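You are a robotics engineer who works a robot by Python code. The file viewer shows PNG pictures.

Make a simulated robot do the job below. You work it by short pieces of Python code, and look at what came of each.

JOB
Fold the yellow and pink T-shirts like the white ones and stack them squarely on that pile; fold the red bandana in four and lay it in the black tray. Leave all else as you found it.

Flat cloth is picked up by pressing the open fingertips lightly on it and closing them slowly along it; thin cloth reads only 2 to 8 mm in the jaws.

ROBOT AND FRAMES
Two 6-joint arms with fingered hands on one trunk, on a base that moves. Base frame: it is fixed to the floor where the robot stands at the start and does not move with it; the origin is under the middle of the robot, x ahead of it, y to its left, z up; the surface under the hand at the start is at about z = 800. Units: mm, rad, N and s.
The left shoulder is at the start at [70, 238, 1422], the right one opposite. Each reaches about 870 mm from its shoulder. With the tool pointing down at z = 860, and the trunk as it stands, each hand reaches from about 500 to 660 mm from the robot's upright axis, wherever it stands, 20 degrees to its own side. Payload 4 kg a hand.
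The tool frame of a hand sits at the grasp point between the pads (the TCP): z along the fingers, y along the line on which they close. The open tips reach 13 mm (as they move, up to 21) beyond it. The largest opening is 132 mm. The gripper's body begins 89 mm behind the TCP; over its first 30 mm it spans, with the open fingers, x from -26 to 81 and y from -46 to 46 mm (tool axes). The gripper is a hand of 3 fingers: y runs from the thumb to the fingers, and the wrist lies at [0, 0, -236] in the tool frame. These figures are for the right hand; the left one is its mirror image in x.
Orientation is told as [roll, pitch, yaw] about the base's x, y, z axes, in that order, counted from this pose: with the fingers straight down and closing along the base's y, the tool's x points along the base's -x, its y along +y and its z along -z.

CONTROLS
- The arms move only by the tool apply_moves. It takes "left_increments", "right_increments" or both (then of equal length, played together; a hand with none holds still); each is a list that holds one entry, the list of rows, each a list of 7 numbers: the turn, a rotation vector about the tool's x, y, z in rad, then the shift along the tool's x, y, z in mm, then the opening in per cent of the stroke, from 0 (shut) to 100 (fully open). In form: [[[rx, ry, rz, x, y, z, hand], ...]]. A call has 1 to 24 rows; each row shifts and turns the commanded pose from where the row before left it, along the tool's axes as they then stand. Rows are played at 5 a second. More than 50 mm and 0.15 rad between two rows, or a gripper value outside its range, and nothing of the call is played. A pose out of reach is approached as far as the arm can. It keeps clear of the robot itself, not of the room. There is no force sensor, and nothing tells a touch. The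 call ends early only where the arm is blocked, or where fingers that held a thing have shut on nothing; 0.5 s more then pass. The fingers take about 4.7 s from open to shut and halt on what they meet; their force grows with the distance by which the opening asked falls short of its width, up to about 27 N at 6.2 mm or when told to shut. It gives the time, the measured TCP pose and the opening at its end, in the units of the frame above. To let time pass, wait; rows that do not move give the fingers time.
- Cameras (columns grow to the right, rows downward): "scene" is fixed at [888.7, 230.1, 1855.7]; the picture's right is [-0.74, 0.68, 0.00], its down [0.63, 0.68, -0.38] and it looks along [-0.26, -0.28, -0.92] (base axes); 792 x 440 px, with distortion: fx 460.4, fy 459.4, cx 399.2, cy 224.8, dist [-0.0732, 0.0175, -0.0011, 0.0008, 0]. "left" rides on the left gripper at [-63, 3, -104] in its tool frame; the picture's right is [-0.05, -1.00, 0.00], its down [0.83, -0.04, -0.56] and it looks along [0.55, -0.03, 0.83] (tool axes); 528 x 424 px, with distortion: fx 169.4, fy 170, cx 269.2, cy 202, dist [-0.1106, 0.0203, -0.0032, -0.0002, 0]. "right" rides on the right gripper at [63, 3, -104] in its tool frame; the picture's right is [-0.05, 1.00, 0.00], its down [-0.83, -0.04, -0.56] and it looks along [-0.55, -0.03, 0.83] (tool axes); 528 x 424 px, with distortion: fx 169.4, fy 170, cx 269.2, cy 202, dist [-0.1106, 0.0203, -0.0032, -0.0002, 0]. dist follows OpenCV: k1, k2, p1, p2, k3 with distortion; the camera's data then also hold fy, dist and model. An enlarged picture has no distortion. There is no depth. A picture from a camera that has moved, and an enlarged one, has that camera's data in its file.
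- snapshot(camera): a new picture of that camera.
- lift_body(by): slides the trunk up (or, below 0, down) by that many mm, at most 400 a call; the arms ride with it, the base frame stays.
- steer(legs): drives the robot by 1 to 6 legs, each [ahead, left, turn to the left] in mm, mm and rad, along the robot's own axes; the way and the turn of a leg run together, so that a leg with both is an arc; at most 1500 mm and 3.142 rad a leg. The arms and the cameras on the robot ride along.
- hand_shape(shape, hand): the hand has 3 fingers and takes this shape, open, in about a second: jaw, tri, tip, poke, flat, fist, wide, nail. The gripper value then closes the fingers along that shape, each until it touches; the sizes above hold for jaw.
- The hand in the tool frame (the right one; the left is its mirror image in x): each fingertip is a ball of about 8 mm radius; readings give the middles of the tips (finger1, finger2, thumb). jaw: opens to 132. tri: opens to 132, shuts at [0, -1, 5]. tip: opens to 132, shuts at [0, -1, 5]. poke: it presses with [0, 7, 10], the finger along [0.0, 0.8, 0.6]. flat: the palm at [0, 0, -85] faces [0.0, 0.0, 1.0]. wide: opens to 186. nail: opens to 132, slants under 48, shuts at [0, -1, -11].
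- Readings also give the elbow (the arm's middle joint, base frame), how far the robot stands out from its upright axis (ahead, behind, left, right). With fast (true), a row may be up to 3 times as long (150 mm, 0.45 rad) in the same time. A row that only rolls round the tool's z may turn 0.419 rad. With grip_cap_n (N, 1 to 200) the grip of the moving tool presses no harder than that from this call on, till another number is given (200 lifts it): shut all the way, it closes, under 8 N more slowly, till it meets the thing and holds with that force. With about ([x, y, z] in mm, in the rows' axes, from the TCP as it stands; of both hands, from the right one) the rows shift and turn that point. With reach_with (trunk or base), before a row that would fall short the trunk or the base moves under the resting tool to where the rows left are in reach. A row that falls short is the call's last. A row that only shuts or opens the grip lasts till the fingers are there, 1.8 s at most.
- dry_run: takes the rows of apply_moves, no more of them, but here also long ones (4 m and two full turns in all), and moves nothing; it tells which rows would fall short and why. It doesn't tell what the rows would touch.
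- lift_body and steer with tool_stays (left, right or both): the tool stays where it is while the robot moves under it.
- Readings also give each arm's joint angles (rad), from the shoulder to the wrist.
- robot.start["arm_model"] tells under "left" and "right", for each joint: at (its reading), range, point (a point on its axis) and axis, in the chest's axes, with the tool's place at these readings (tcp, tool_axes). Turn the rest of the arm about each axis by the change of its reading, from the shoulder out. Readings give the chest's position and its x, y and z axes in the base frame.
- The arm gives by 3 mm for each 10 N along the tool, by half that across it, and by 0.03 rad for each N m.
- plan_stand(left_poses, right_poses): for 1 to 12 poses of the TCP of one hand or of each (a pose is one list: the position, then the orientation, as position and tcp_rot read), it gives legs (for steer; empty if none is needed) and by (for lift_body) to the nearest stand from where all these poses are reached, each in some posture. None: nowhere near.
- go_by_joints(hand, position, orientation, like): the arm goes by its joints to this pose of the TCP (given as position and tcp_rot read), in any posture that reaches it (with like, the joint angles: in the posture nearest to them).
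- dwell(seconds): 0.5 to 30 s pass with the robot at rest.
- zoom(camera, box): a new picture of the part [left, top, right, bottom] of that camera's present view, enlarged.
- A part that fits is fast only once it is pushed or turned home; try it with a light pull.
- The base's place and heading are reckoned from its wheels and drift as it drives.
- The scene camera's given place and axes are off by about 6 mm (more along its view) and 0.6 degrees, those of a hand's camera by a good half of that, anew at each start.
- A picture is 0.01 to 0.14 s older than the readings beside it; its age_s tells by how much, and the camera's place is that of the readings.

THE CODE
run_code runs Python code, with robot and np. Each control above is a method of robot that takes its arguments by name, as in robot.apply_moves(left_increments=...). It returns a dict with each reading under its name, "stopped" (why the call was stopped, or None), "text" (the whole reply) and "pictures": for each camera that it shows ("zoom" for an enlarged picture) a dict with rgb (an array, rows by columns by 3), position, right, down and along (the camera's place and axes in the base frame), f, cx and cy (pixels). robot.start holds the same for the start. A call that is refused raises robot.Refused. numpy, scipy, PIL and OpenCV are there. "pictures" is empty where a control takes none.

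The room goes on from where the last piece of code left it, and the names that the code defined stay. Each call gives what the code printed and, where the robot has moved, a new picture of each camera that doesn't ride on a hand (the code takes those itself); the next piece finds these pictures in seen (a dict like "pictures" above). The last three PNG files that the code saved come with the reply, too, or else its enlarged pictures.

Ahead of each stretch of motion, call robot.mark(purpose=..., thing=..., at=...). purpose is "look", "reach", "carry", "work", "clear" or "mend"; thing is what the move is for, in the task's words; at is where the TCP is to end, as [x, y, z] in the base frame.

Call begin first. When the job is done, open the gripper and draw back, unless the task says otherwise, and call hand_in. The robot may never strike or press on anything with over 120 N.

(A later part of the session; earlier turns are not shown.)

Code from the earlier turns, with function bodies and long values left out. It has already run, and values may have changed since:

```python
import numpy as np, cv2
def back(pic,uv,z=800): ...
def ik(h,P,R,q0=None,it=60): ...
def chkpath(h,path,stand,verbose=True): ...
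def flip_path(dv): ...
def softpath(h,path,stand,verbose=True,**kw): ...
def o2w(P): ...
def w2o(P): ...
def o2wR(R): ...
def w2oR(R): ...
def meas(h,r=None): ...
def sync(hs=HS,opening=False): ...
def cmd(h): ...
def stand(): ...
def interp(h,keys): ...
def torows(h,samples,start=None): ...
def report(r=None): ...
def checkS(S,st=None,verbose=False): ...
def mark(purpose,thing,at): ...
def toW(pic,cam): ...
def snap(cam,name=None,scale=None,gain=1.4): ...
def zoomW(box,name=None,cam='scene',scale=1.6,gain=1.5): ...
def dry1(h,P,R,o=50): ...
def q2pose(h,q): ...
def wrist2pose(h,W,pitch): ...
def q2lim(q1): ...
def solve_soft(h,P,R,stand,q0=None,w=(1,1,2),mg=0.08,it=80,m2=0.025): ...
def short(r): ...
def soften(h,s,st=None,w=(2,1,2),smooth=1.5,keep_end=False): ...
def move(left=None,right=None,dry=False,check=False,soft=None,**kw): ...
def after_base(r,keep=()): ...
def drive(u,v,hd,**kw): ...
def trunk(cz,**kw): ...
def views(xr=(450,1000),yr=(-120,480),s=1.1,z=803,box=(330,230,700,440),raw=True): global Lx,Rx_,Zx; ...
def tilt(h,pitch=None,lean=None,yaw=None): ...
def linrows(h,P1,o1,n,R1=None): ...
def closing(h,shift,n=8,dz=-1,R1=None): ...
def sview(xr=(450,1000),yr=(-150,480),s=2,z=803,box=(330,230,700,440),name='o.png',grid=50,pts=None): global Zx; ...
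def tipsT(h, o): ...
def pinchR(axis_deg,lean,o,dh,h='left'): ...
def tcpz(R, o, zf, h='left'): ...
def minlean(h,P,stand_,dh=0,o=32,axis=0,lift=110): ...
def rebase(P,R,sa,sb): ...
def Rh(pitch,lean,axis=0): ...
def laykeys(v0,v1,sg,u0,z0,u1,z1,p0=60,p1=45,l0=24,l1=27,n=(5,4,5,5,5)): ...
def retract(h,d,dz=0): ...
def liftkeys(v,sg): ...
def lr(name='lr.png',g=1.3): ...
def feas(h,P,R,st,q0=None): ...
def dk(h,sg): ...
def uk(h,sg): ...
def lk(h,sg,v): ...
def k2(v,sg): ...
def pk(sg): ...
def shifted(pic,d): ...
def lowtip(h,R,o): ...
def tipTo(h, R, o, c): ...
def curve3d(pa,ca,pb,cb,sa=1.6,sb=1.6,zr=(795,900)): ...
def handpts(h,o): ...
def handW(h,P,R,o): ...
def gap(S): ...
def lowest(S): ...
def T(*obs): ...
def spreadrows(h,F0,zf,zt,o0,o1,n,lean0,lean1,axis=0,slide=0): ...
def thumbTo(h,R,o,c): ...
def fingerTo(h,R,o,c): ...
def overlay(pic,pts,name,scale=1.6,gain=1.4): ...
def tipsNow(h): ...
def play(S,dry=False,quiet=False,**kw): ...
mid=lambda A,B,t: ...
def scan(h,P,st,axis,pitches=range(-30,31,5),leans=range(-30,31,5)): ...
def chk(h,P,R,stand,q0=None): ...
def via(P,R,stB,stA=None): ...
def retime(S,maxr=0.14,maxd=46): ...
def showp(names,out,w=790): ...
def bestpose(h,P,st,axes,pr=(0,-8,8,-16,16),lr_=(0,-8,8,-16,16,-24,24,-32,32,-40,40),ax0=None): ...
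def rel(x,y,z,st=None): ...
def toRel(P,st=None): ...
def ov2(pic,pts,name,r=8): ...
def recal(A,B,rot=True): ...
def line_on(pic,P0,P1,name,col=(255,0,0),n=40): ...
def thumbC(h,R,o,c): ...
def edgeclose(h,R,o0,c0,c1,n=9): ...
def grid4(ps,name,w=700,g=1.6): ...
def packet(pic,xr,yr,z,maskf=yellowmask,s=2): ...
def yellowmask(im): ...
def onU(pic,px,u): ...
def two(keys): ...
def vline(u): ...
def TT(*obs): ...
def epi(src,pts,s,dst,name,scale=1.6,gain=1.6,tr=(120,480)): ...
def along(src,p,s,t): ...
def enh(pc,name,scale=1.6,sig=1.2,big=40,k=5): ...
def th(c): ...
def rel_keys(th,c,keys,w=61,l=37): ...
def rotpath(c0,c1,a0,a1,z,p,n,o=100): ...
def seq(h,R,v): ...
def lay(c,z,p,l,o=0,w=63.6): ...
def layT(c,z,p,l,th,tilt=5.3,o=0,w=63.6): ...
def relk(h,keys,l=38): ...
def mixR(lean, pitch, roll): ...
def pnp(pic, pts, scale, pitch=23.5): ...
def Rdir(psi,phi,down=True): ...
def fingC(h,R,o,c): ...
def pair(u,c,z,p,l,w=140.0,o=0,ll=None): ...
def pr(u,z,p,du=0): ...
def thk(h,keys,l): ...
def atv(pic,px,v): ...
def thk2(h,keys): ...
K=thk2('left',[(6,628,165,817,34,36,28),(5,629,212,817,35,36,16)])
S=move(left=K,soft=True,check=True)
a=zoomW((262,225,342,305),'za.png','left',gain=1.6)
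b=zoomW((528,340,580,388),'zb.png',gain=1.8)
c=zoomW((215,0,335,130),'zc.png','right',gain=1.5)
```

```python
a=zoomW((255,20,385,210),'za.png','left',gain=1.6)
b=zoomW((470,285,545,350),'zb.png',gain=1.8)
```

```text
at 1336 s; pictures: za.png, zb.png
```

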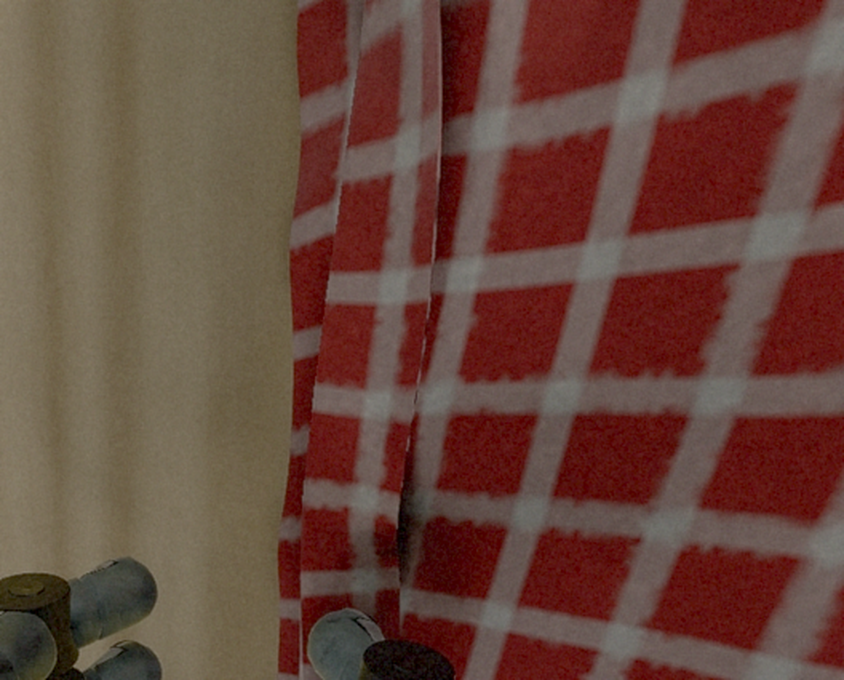

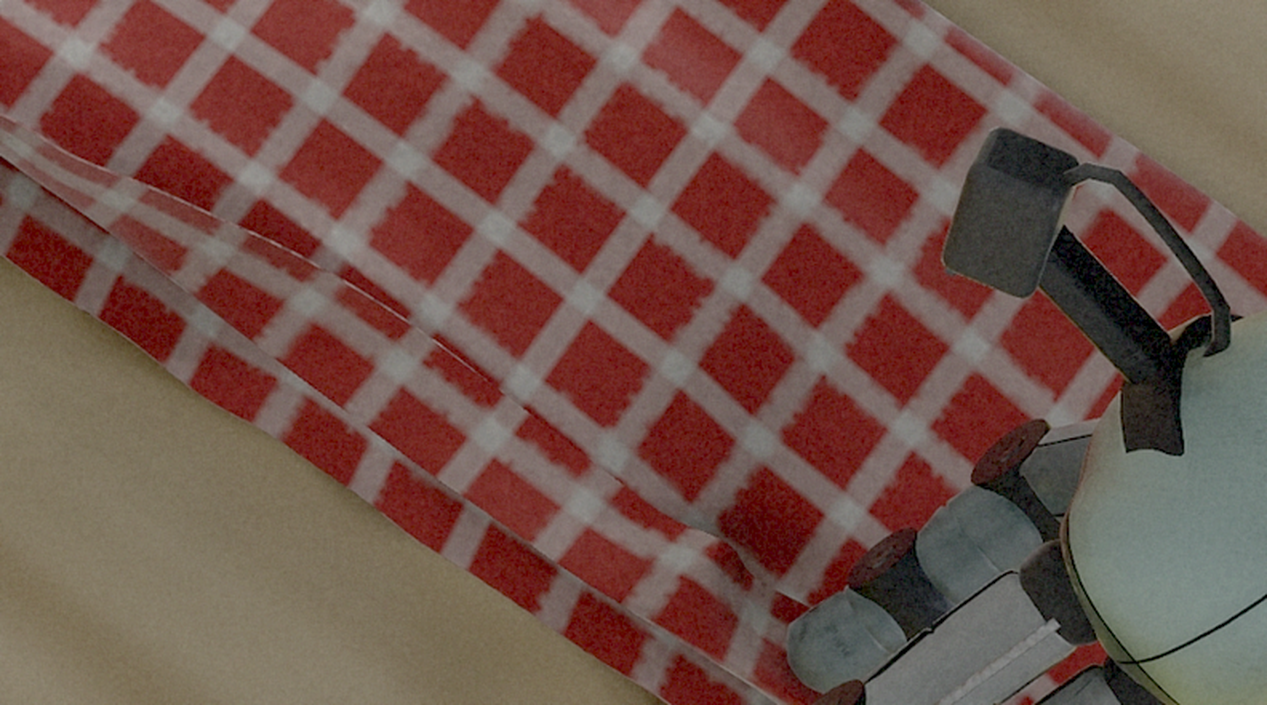

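```python
Bp=[(130,180),(235,225),(328,272),(422,332),(515,402),(607,470),(703,532),(770,590)]
Cp=[(300,583),(288,508),(285,425),(283,335),(280,240),(262,125)]
Ap=[(441,135),(432,282),(414,405),(400,505),(400,578)]
print([np.round(back(b,np.array(p)/1.6,818)[0][:2]).tolist() for p in Bp])
for z in (812,820,828):
  print(z,[np.round(back(c,np.array(p)/1.6,z)[0][:2]).tolist() for p in Cp])
  print(z,[np.round(back(a,np.array(p)/1.6,z)[0][:2]).tolist() for p in Ap])
for pb,pc in zip(Bp[1:],Cp): TT((b,pb,1.6),(c,pc,1.6))
for pc,pa in zip(Cp[2:],Ap): TT((c,pc,1.6),(a,pa,1.6))
```

```text
[[639.0, 33.0], [633.0, 56.0], [630.0, 78.0], [629.0, 101.0], [629.0, 125.0], [630.0, 148.0], [629.0, 171.0], [630.0, 188.0]]
812 [[631.0, 69.0], [629.0, 86.0], [629.0, 104.0], [630.0, 123.0], [630.0, 144.0], [627.0, 171.0]]
812 [[625.0, 116.0], [623.0, 140.0], [623.0, 162.0], [623.0, 182.0], [621.0, 198.0]]
820 [[635.0, 64.0], [633.0, 80.0], [633.0, 97.0], [634.0, 115.0], [634.0, 135.0], [631.0, 160.0]]
820 [[622.0, 121.0], [620.0, 143.0], [621.0, 163.0], [621.0, 182.0], [619.0, 197.0]]
828 [[639.0, 59.0], [638.0, 74.0], [638.0, 90.0], [638.0, 107.0], [638.0, 125.0], [635.0, 149.0]]
828 [[620.0, 125.0], [618.0, 145.0], [618.0, 164.0], [618.0, 182.0], [616.0, 196.0]]
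[639.  57. 830.] [[-1.4, 5.8], [-6.2, 3.0]]
[632.  78. 822.] [[-1.2, 4.8], [-4.9, 2.3]]
[629. 101. 815.] [[-1.2, 4.1], [-4.1, 1.8]]
[628. 125. 810.] [[-0.6, 2.1], [-2.1, 0.9]]
[627. 149. 808.] [[-0.2, 1.0], [-1.1, 0.5]]
[627. 171. 811.] [[0.4, -0.6], [0.6, -0.2]]
[626. 112. 804.] [[2.9, -3.2], [4.4, -4.1]]
[625. 136. 801.] [[2.8, -3.8], [4.4, -3.2]]
[625. 159. 800.] [[3.3, -5.7], [5.4, -3.3]]
[624. 182. 805.] [[2.5, -5.6], [4.5, -2.3]]
at 1336 s; pictures: none, as the robot has not moved
```

```python
KL=thk2('left',[(3,622,206,829,34,36,18),(6,598,140,826,32,36,33)])
KR=[(9,np.array([640,-18,868.]),Rh(0,34,0),0)]
S=move(left=KL,right=KR,soft=True,check=True); print(lowest(S))
mark('mend','red bandana: raise folded-back edge',KR[-1][1])
play(S)
Lx=snap('left','l.png')
b=zoomW((450,255,570,360),'zb.png',gain=1.8)
c=zoomW((200,0,335,200),'zc.png','right',gain=1.5)
```

```text
left rows 9 max step 15.1 0.057 max dq 0.05 margin (np.float64(0.14), 8, [-0.06, -0.02, 0.0, 1.75, 0.61, -1.21, -0.26])
right rows 9 max step 5.3 0.051 max dq 0.11 margin (np.float64(0.04), 8, [0.35, -0.12, 0.0, 1.4, 0.48, -1.71, 0.12])
{'left': [812, 817, 820, 820, 820, 819, 818, 818, 817], 'right': [818, 821, 825, 830, 835, 840, 844, 847, 849]}
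l [619.7 141.3 842.9] err [ 0.6 -0.7  0.2] rot [0. 0. 0.] open 35.4 tips [[-12.1, 26.2, 5.3], [11.5, 25.7, 5.8], [0.2, -26.7, 4.5]]
r [639.3 -18.5 868.3] err [-0.7 -0.5  0.3] rot [ 0.  0. -0.] open 2.4 tips [[13.0, 6.2, 2.4], [-12.1, 4.4, 3.1], [0.0, -4.3, 1.1]]
stand [ 117.3   37.9    0.1 1324.6] t 1338.3 stopped None
at 1340 s; pictures: scene, l.png, zb.png, zc.png
```

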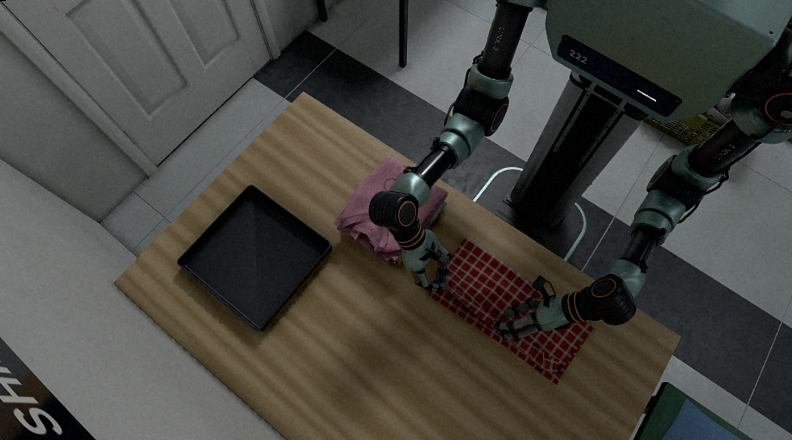

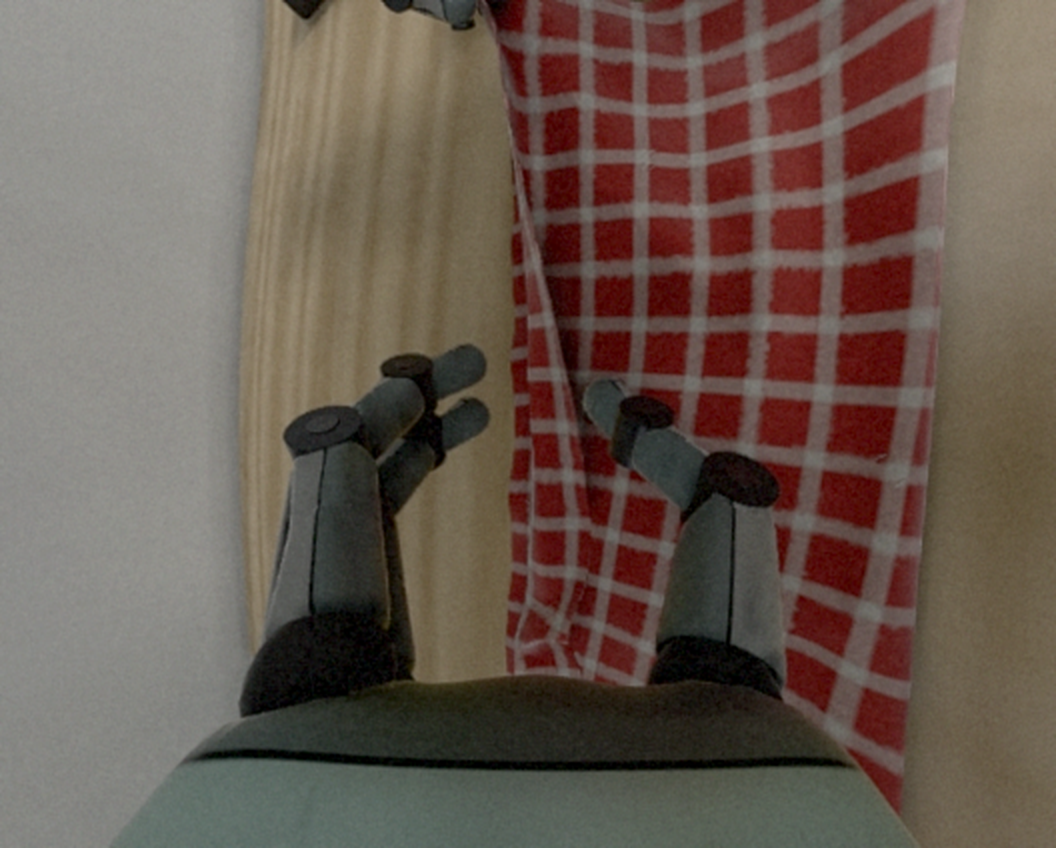

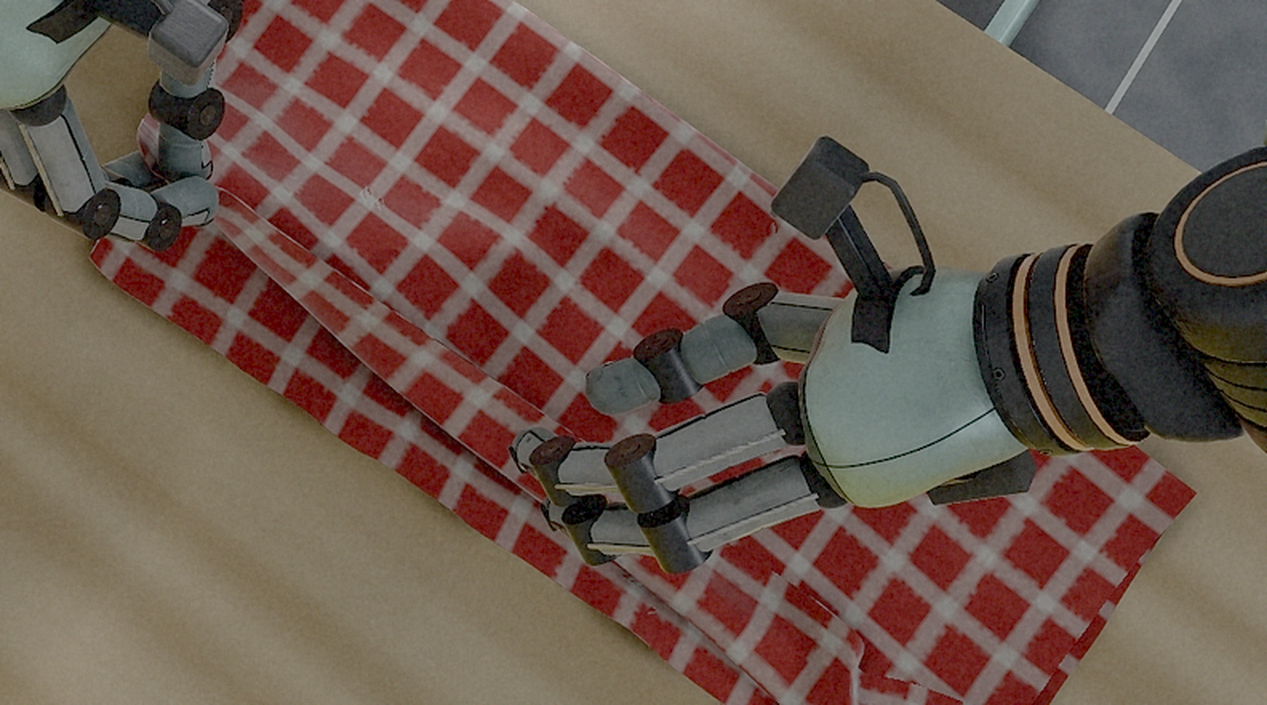

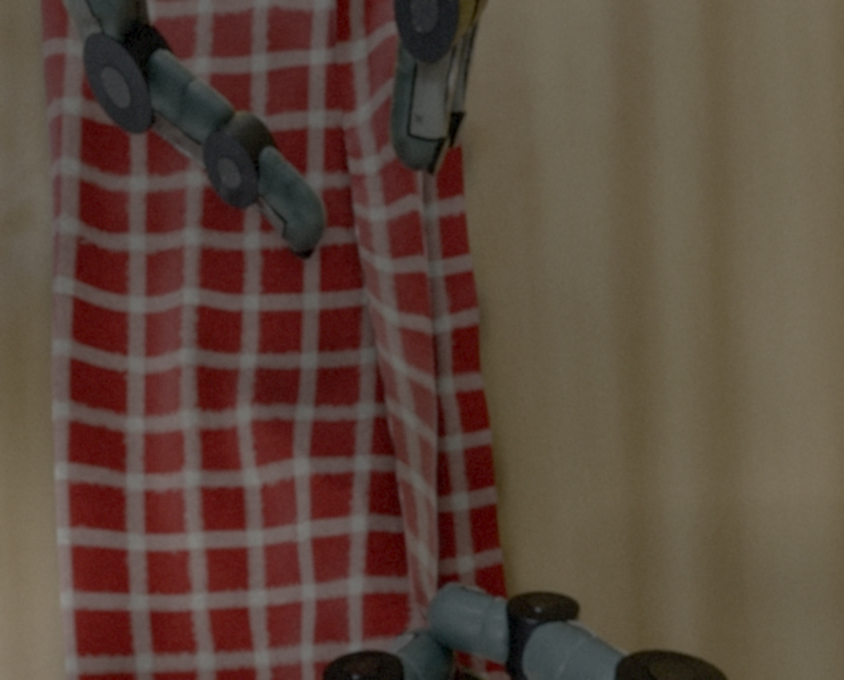

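```python
a=zoomW((235,100,355,310),'za.png','left',gain=1.6)
c=zoomW((235,0,315,130),'zc.png','right',gain=1.5)
```

```text
at 1343 s; pictures: za.png, zc.png
```

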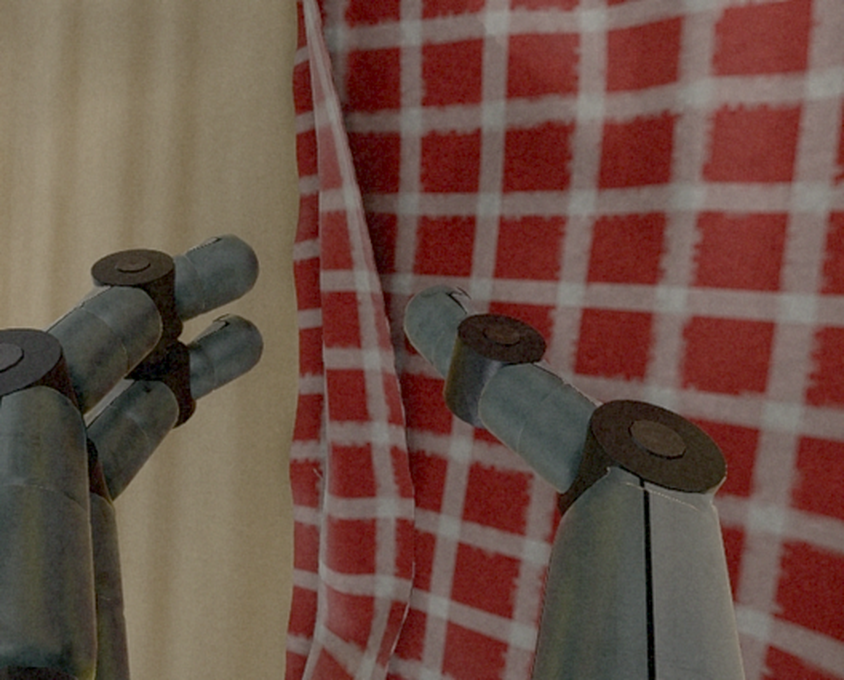

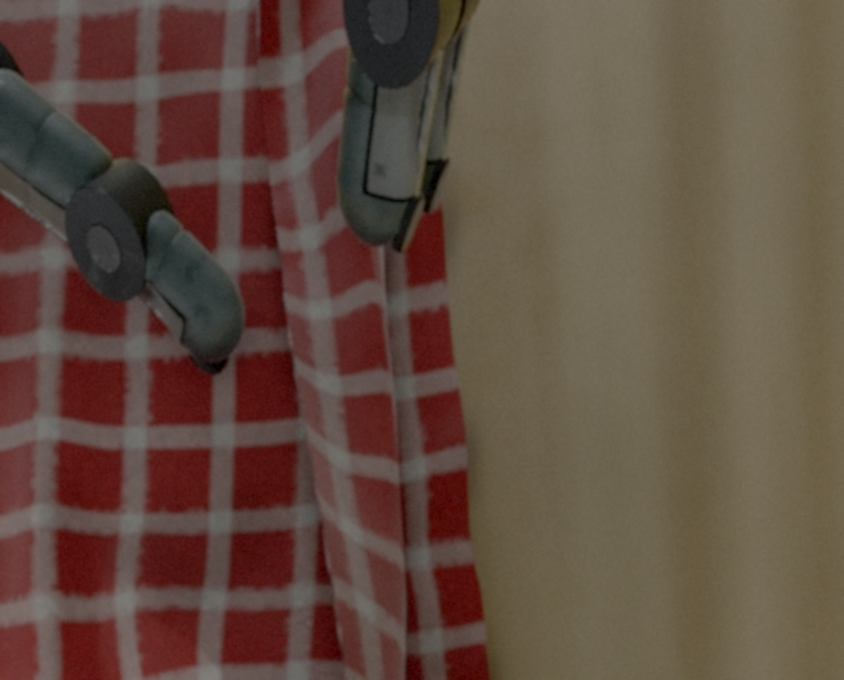

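```python
Ap=[(345,105),(362,195),(380,282),(394,360),(405,435),(413,508),(411,590)]
Cp=[(332,585),(318,510),(306,437),(294,368),(284,302),(277,238),(270,172),(260,72)]
for z in (815,830):
  print(z,[np.round(back(a,np.array(p)/1.6,z)[0][:2]).tolist() for p in Ap])
  print(z,[np.round(back(c,np.array(p)/1.6,z)[0][:2]).tolist() for p in Cp])
print('thumb',tipsNow('left')[2]); TT((a,(437,318),1.6),(c,(213,330),1.6))
for k in (0,1,2):
  print(k)
  for pa,pc in zip(Ap,Cp[k:]): TT((a,pa,1.6),(c,pc,1.6))
print('main'); TT((a,(485,293),1.6),(c,(135,435),1.6)); TT((a,(485,293),1.6),(c,(140,345),1.6))
```

```text
815 [[636.0, 80.0], [629.0, 108.0], [622.0, 133.0], [616.0, 155.0], [612.0, 175.0], [609.0, 195.0], [608.0, 218.0]]
815 [[627.0, 76.0], [624.0, 95.0], [622.0, 113.0], [620.0, 130.0], [618.0, 146.0], [617.0, 161.0], [616.0, 178.0], [615.0, 202.0]]
830 [[627.0, 88.0], [621.0, 112.0], [614.0, 134.0], [610.0, 154.0], [606.0, 172.0], [603.0, 189.0], [602.0, 209.0]]
830 [[628.0, 68.0], [626.0, 85.0], [624.0, 101.0], [622.0, 116.0], [620.0, 131.0], [620.0, 146.0], [619.0, 160.0], [617.0, 183.0]]
thumb [599.06 139.01 825.46]
[602. 142. 815.] [[4.3, -2.2], [3.7, -4.3]]
0
[631.  79. 816.] [[8.5, -5.8], [9.3, -8.6]]
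[628. 103. 808.] [[9.2, -5.8], [9.4, -10.0]]
[624. 129. 799.] [[9.1, -5.3], [8.7, -10.6]]
[621. 154. 793.] [[9.1, -5.2], [8.2, -11.4]]
[618. 178. 787.] [[9.3, -5.4], [7.8, -12.7]]
[616. 204. 781.] [[9.6, -5.9], [7.5, -14.4]]
[615. 231. 777.] [[12.6, -9.3], [8.8, -22.2]]
1
[627.  86. 828.] [[2.3, -1.5], [2.5, -2.3]]
[624. 109. 821.] [[2.7, -1.6], [2.7, -2.9]]
[621. 132. 813.] [[2.9, -1.5], [2.7, -3.3]]
[618. 155. 807.] [[2.8, -1.5], [2.5, -3.4]]
[616. 178. 801.] [[2.7, -1.4], [2.2, -3.6]]
[615. 201. 796.] [[2.8, -1.5], [2.2, -4.0]]
[613. 226. 798.] [[2.6, -1.5], [1.8, -4.3]]
2
[624.  93. 839.] [[-4.3, 2.5], [-4.5, 4.2]]
[621. 113. 832.] [[-3.6, 1.9], [-3.6, 3.8]]
[618. 135. 825.] [[-3.6, 1.8], [-3.4, 4.0]]
[616. 156. 819.] [[-4.1, 2.0], [-3.7, 4.9]]
[615. 177. 814.] [[-4.5, 2.1], [-3.8, 5.8]]
[612. 197. 815.] [[-8.4, 3.9], [-6.7, 11.6]]
main
[585. 130. 807.] [[21.3, -13.3], [17.5, -18.9]]
[587. 135. 821.] [[7.8, -4.1], [6.4, -6.4]]
at 1343 s; pictures: none, as the robot has not moved
```

```python
KL=thk2('left',[(8,592,200,824,34,36,18)])
KR=[(8,np.array([617,-6,908.]),Rh(4,44,0),0)]
S=move(left=KL,right=KR,soft=True,check=True); print(lowest(S))
mark('mend','red bandana: raise folded-back edge',KR[-1][1])
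play(S)
Lx=snap('left','l.png')
b=zoomW((450,255,600,390),'zb.png',gain=1.8)
c=zoomW((200,0,335,200),'zc.png','right',gain=1.5)
```

```text
left rows 8 max step 9.8 0.043 max dq 0.04 margin (np.float64(0.14), 0, [-0.07, -0.02, 0.0, 1.76, 0.59, -1.21, -0.25])
right rows 8 max step 7.8 0.031 max dq 0.03 margin (np.float64(0.04), 0, [0.34, -0.12, 0.0, 1.41, 0.5, -1.71, 0.12])
{'left': [817, 817, 817, 816, 816, 816, 815, 815], 'right': [852, 857, 863, 869, 876, 882, 886, 889]}
l [612.4 200.4 841.9] err [ 0.2 -0.7  0.1] rot [-0.  0.  0.] open 35.4 tips [[-12.1, 26.2, 5.3], [11.5, 25.7, 5.8], [0.2, -26.7, 4.5]]
r [616.2  -6.1 908.4] err [-0.8 -0.1  0.4] rot [ 0.  0. -0.] open 2.4 tips [[13.0, 6.2, 2.4], [-12.1, 4.4, 3.1], [0.0, -4.3, 1.1]]
stand [ 117.3   37.9    0.1 1324.6] t 1345.1 stopped None
at 1347 s; pictures: scene, l.png, zb.png, zc.png
```

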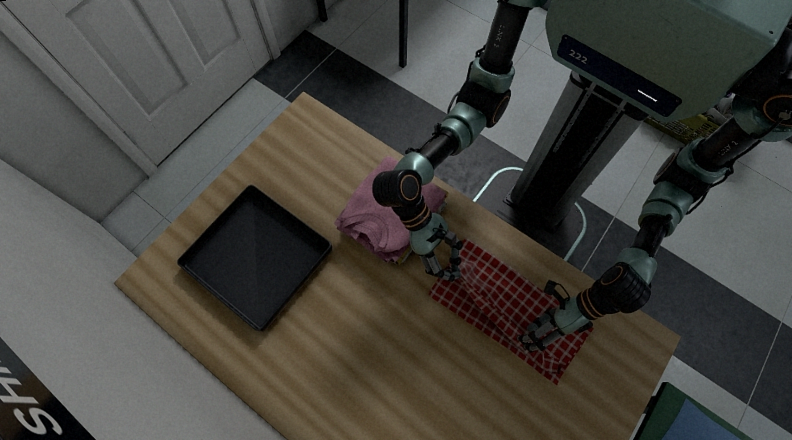

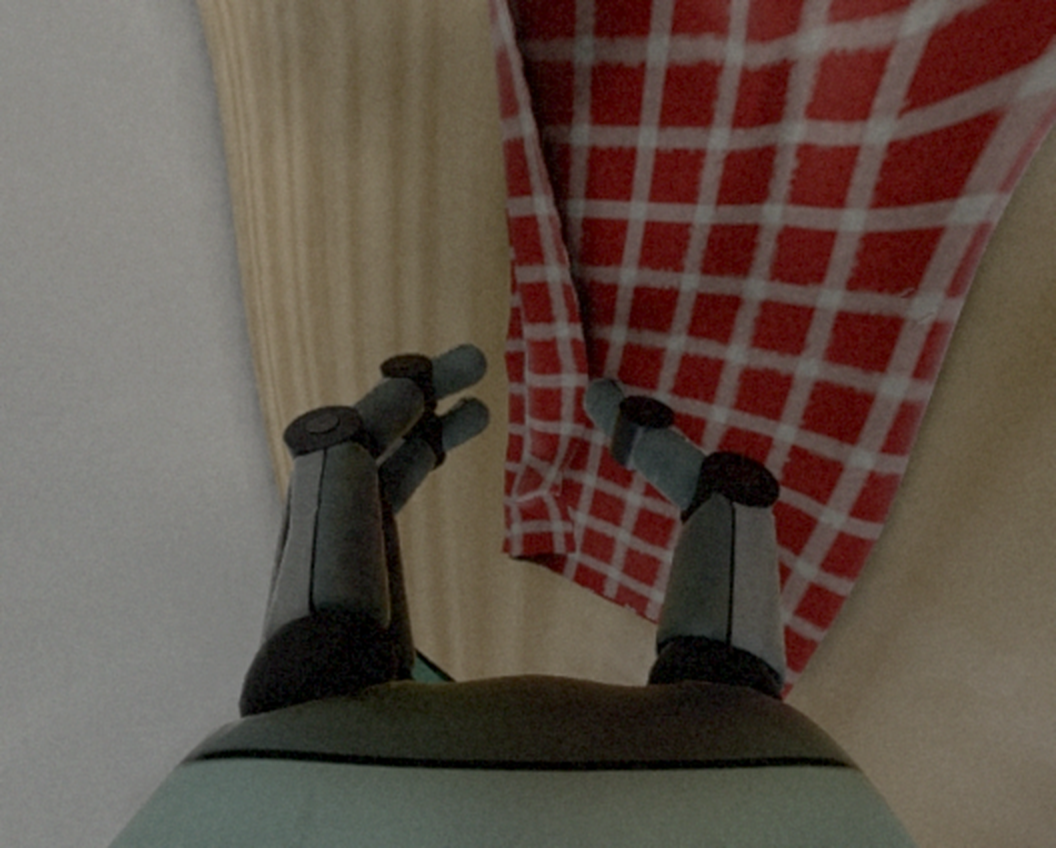

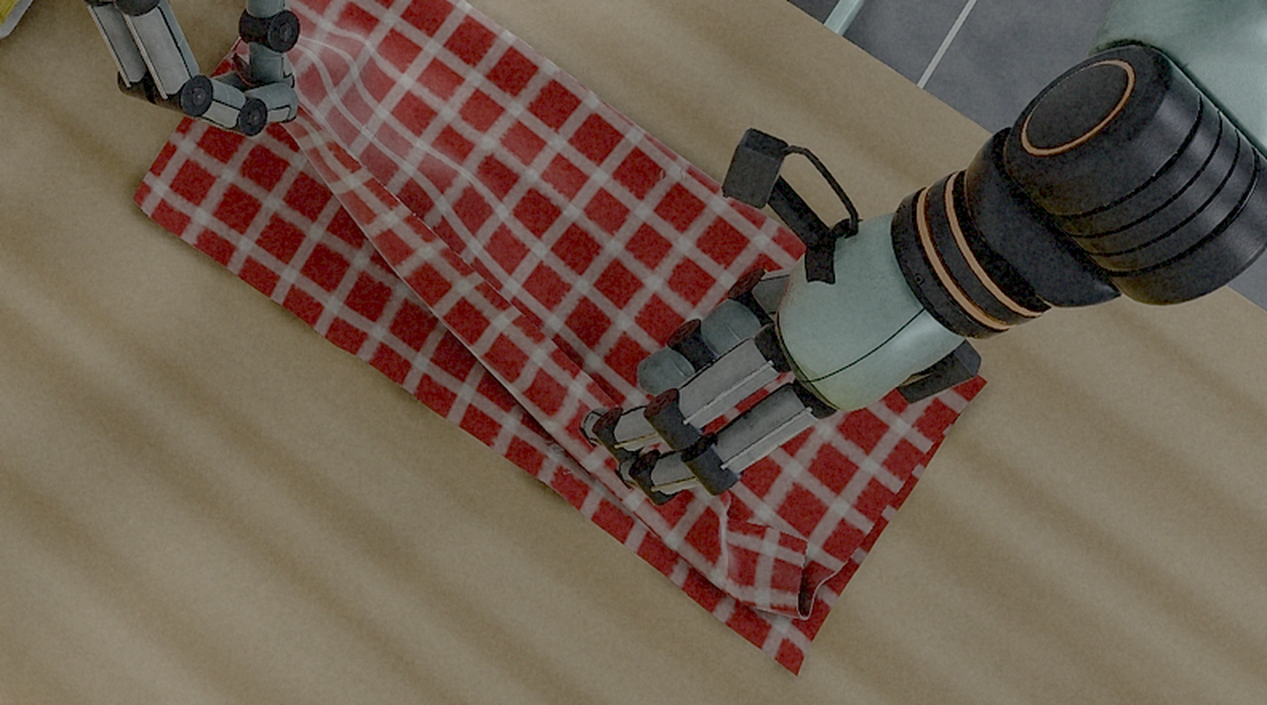

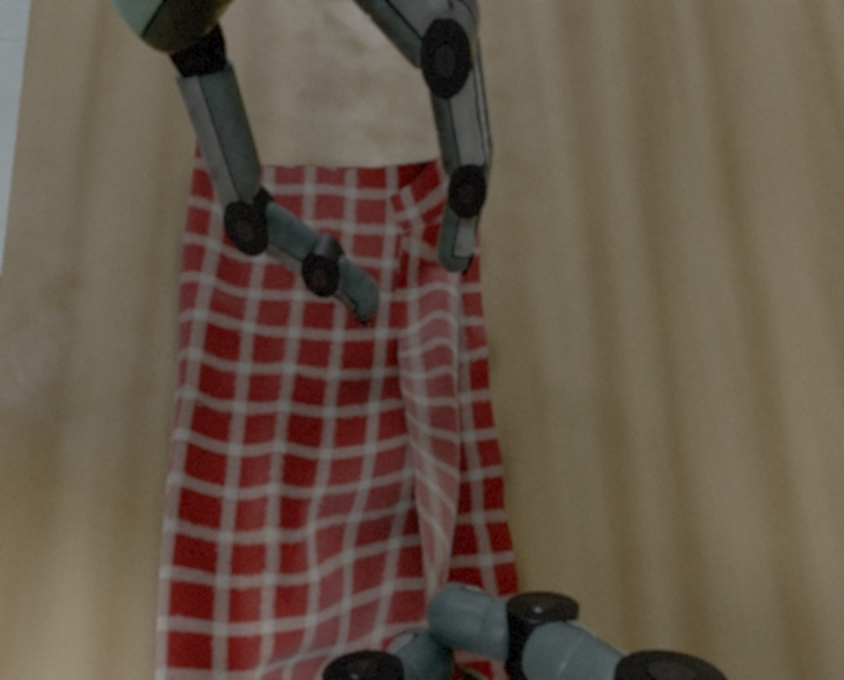

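```python
a=zoomW((245,90,345,290),'za.png','left',gain=1.6)
c=zoomW((240,40,300,140),'zc.png','right',gain=1.6)
b=zoomW((490,290,565,365),'zb.png',gain=1.8)
```

```text
at 1350 s; pictures: za.png, zc.png, zb.png
```

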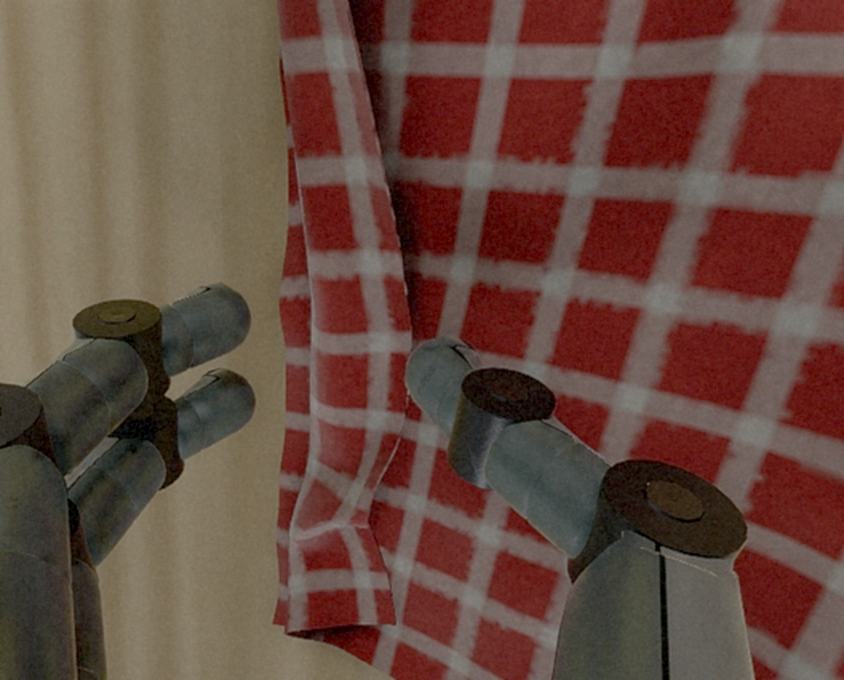

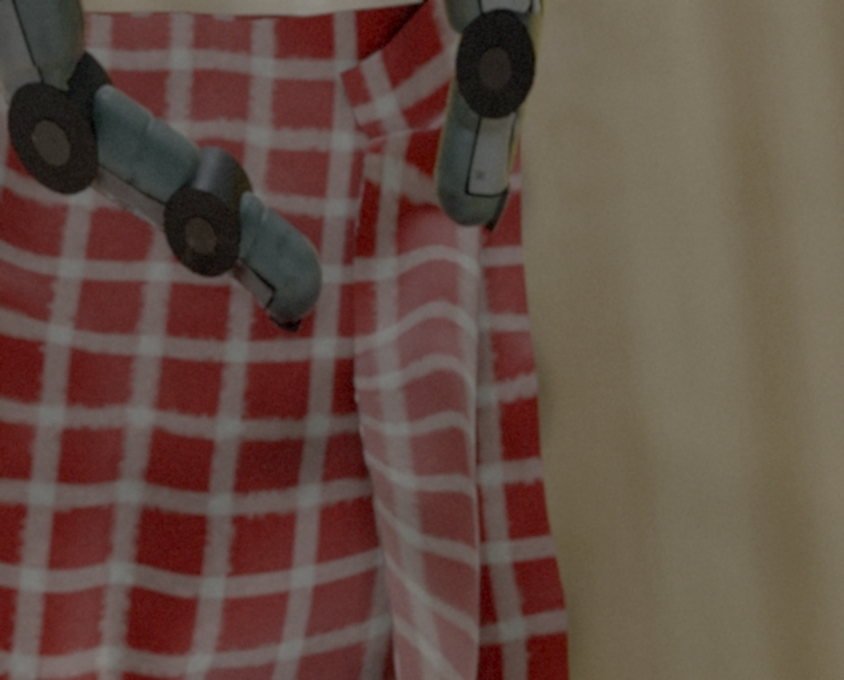

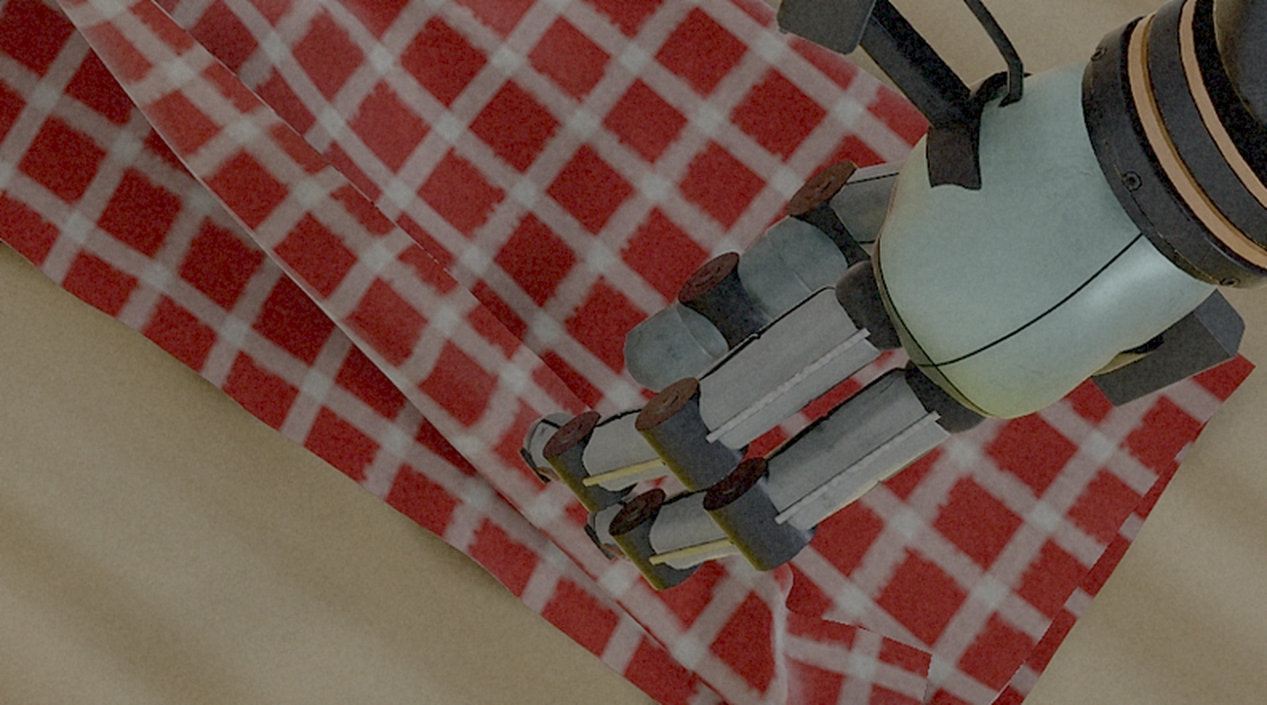

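```python
Ap=[(358,55),(385,168),(402,263),(411,343),(403,425)]
Cp=[(385,565),(377,515),(368,465),(360,425),(356,383),(356,345),(357,272)]
Bp=[(265,105),(330,170),(400,230),(465,290),(535,355)]
for z in (812,826):
  print(z,'L',[np.round(back(a,np.array(p)/1.6,z)[0][:2]).tolist() for p in Ap])
  print(z,'R',[np.round(back(c,np.array(p)/1.6,z)[0][:2]).tolist() for p in Cp])
  print(z,'S',[np.round(back(b,np.array(p)/1.6,z)[0][:2]).tolist() for p in Bp])
print('thumb',tipsNow('left')[2]); TT((a,(440,368),1.6),(c,(293,290),1.6)); TT((b,(660,350),1.6),(c,(293,290),1.6))
for k in (1,2,3):
  print(k)
  for pa,pc in zip(Ap,Cp[k:]): TT((a,pa,1.6),(c,pc,1.6))
print('S-R')
for k in (0,1):
  print(k)
  for pb,pc in zip(Bp,Cp[k:]): TT((b,pb,1.6),(c,pc,1.6))
```

```text
812 L [[629.0, 130.0], [619.0, 156.0], [612.0, 179.0], [608.0, 199.0], [608.0, 222.0]]
812 R [[617.0, 125.0], [615.0, 139.0], [614.0, 153.0], [612.0, 164.0], [611.0, 176.0], [612.0, 187.0], [613.0, 209.0]]
812 S [[598.0, 83.0], [602.0, 105.0], [604.0, 127.0], [607.0, 148.0], [611.0, 170.0]]
826 L [[620.0, 134.0], [612.0, 158.0], [605.0, 178.0], [601.0, 196.0], [601.0, 217.0]]
826 R [[617.0, 115.0], [615.0, 128.0], [614.0, 141.0], [612.0, 151.0], [611.0, 162.0], [612.0, 173.0], [613.0, 193.0]]
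826 S [[602.0, 83.0], [606.0, 104.0], [609.0, 126.0], [612.0, 146.0], [615.0, 168.0]]
thumb [592.71 199.14 823.39]
[597. 204. 813.] [[3.1, -1.2], [2.5, -2.5]]
[596. 192. 823.] [[-2.1, 2.0], [-3.0, -1.5]]
1
[618. 132. 823.] [[9.3, -4.9], [7.8, -6.4]]
[616. 155. 812.] [[6.9, -3.2], [6.0, -5.1]]
[615. 178. 799.] [[7.2, -3.1], [6.3, -5.9]]
[614. 202. 788.] [[7.4, -3.2], [6.5, -6.8]]
[617. 231. 776.] [[12.2, -6.1], [10.6, -13.8]]
2
[615. 136. 833.] [[4.2, -2.1], [3.4, -2.8]]
[613. 157. 821.] [[3.1, -1.4], [2.6, -2.2]]
[612. 179. 810.] [[2.2, -0.9], [1.9, -1.7]]
[613. 202. 799.] [[2.2, -0.9], [1.9, -1.9]]
[614. 228. 796.] [[2.3, -1.0], [2.0, -2.4]]
3
[612. 139. 840.] [[0.0, -0.0], [0.0, -0.0]]
[611. 159. 829.] [[-2.4, 1.0], [-1.9, 1.6]]
[611. 179. 818.] [[-3.5, 1.3], [-2.9, 2.6]]
[609. 200. 817.] [[-9.0, 3.0], [-7.6, 7.3]]
S-R
0
[616.  82. 871.] [[0.8, -0.4], [0.9, 0.6]]
[615. 103. 856.] [[1.2, -0.7], [1.4, 0.8]]
[614. 125. 844.] [[0.9, -0.5], [0.9, 0.5]]
[613. 146. 831.] [[1.4, -0.9], [1.5, 0.8]]
[612. 169. 819.] [[1.5, -1.0], [1.6, 0.9]]
1
[616.  83. 881.] [[6.0, -3.8], [8.8, 5.0]]
[616. 104. 867.] [[6.6, -4.5], [9.3, 5.1]]
[614. 125. 853.] [[5.5, -3.9], [7.2, 3.9]]
[614. 146. 841.] [[5.4, -4.0], [6.7, 3.6]]
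[614. 169. 829.] [[4.5, -3.3], [5.2, 2.8]]
at 1350 s; pictures: none, as the robot has not moved
```

```python
st=stand()
for ax in (0,20):
 for v in (160,185,210,240,270):
    ok=[]
    for l in (25,20,15,10,5,0,-5,-10,-15,-20):
        R=Rh(36,-l,ax)
        if feas('left',thumbC('left',R,36,(620,v,818)),R,st): ok.append(l)
    print(ax,v,ok)
R=Rh(36,0,20); print(np.round(R,2))
```

```text
0 160 [25, 20]
0 185 [25, 20, 15]
0 210 [25, 20, 15, 10]
0 240 [25, 20, 15, 10, 5, 0]
0 270 [25, 20, 15, 10, 5, 0, -5]
20 160 []
20 185 [25]
20 210 [25, 20]
20 240 [25, 20, 15, 10]
20 270 [25, 20, 15, 10, 5]
[[-0.34  0.76  0.55]
 [ 0.94  0.28  0.2 ]
 [-0.    0.59 -0.81]]
at 1350 s; pictures: none, as the robot has not moved
```

```python
K=thk2('left',[(4,596,164,818,36,36,20),(4,618,160,818,36,36,20),(6,621,205,818,36,36,11)])
S=move(left=K,soft=True,check=True); print(lowest(S))
mark('mend','red bandana: run thumb under folded-back edge',K[-1][1])
play(S)
Lx=snap('left','l.png')
c=zoomW((240,40,300,140),'zc.png','right',gain=1.6)
b=zoomW((490,290,585,385),'zb.png',gain=1.8)
```

```text
left rows 14 max step 11.7 0.037 max dq 0.04 margin (np.float64(0.04), 7, [-0.08, -0.12, 0.0, 1.78, 0.29, -1.11, -0.21])
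{'left': [814, 812, 810, 809, 809, 809, 809, 809, 809, 809, 809, 809, 809, 809]}
l [640.2 205.7 836.8] err [-0.3 -0.   0.2] rot [ 0.  0. -0.] open 35.4 tips [[-12.1, 26.2, 5.3], [11.5, 25.7, 5.8], [0.2, -26.7, 4.5]]
r [616.3  -6.2 908.3] err [-0.7 -0.2  0.3] rot [ 0.  0. -0.] open 2.4 tips [[13.0, 6.2, 2.4], [-12.1, 4.4, 3.1], [0.0, -4.3, 1.1]]
stand [ 117.3   37.9    0.1 1324.6] t 1353.5 stopped None
at 1355 s; pictures: scene, l.png, zc.png, zb.png
```

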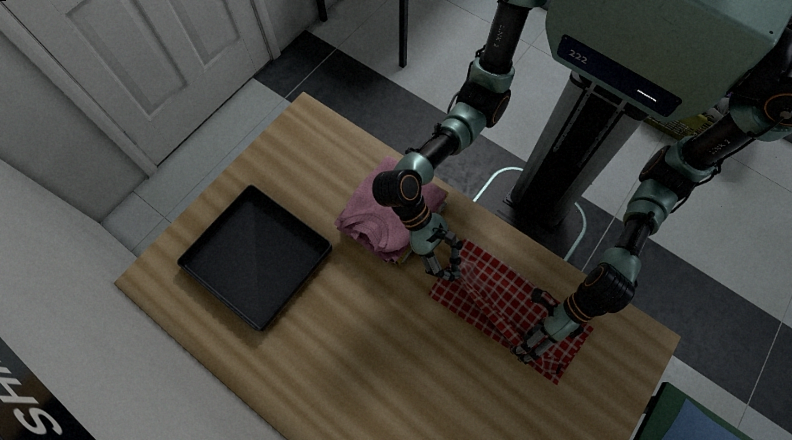

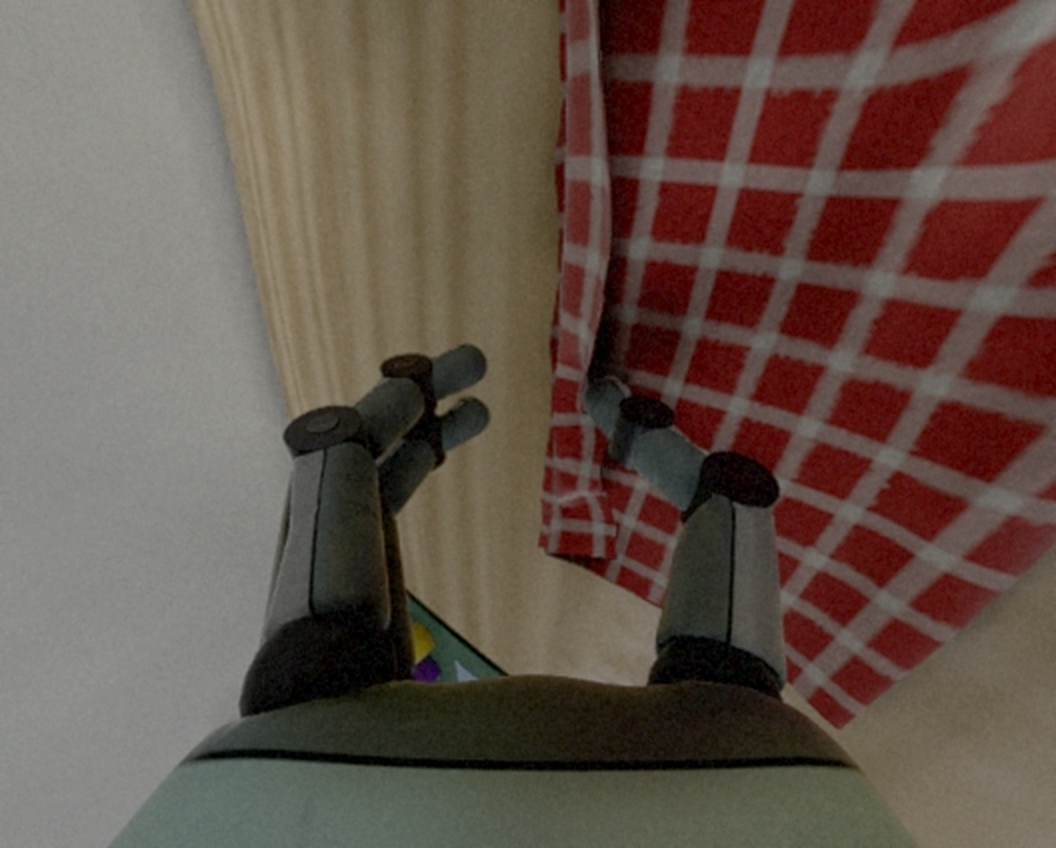

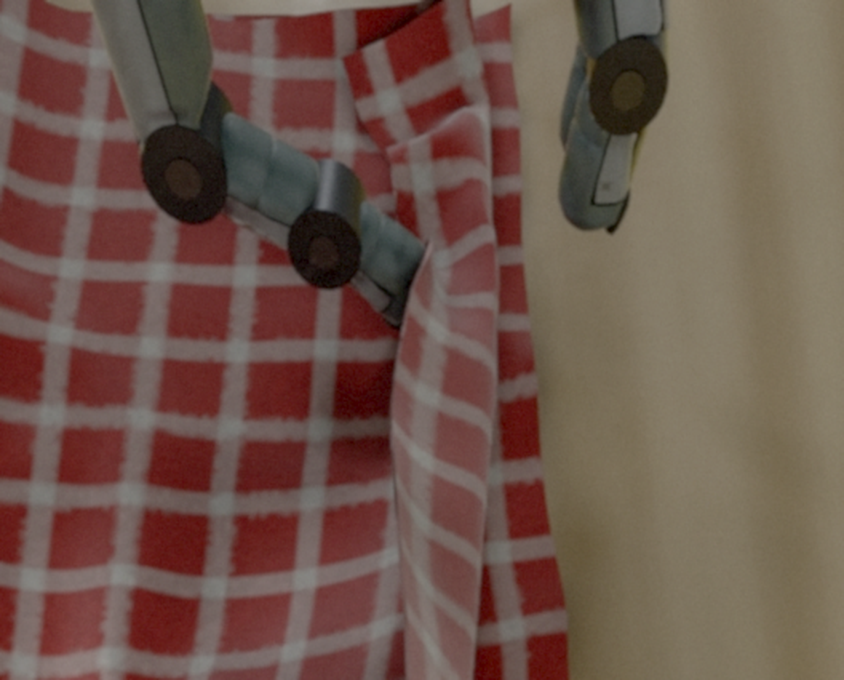

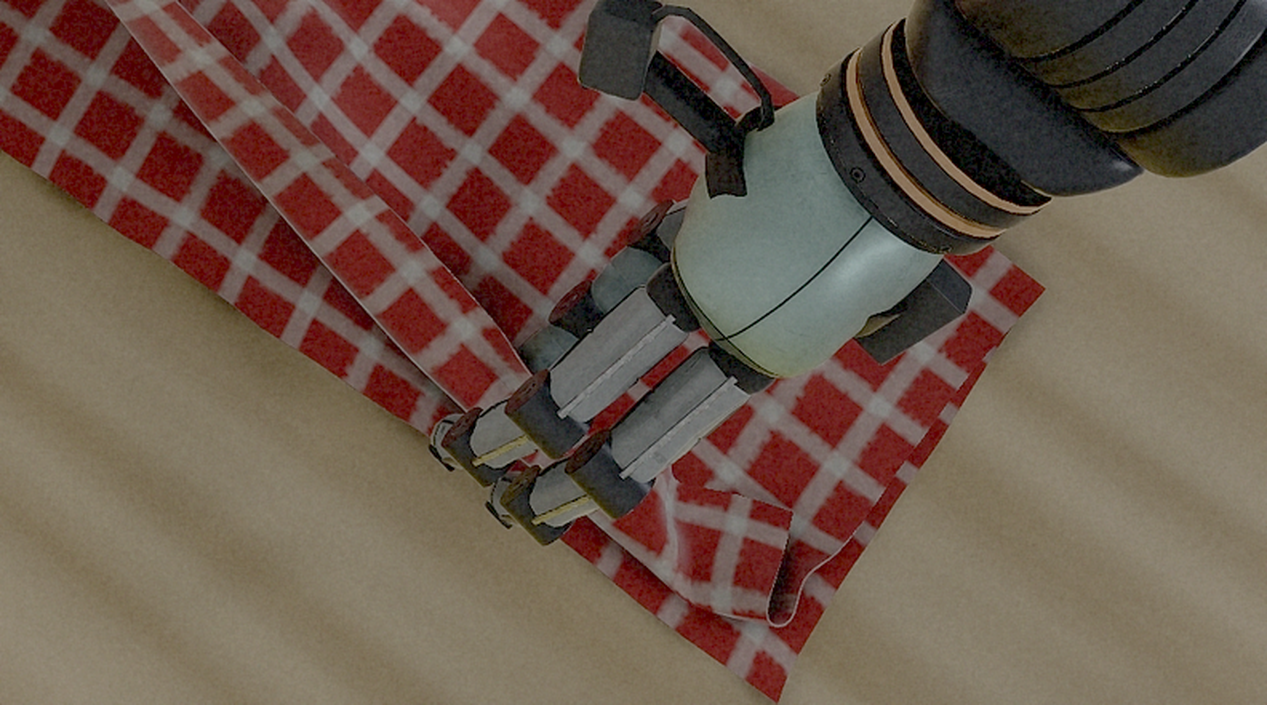

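```python
a=zoomW((262,160,342,290),'za.png','left',gain=1.7)
c=zoomW((258,42,298,92),'zc.png','right',gain=1.6)
```

```text
at 1358 s; pictures: za.png, zc.png
```

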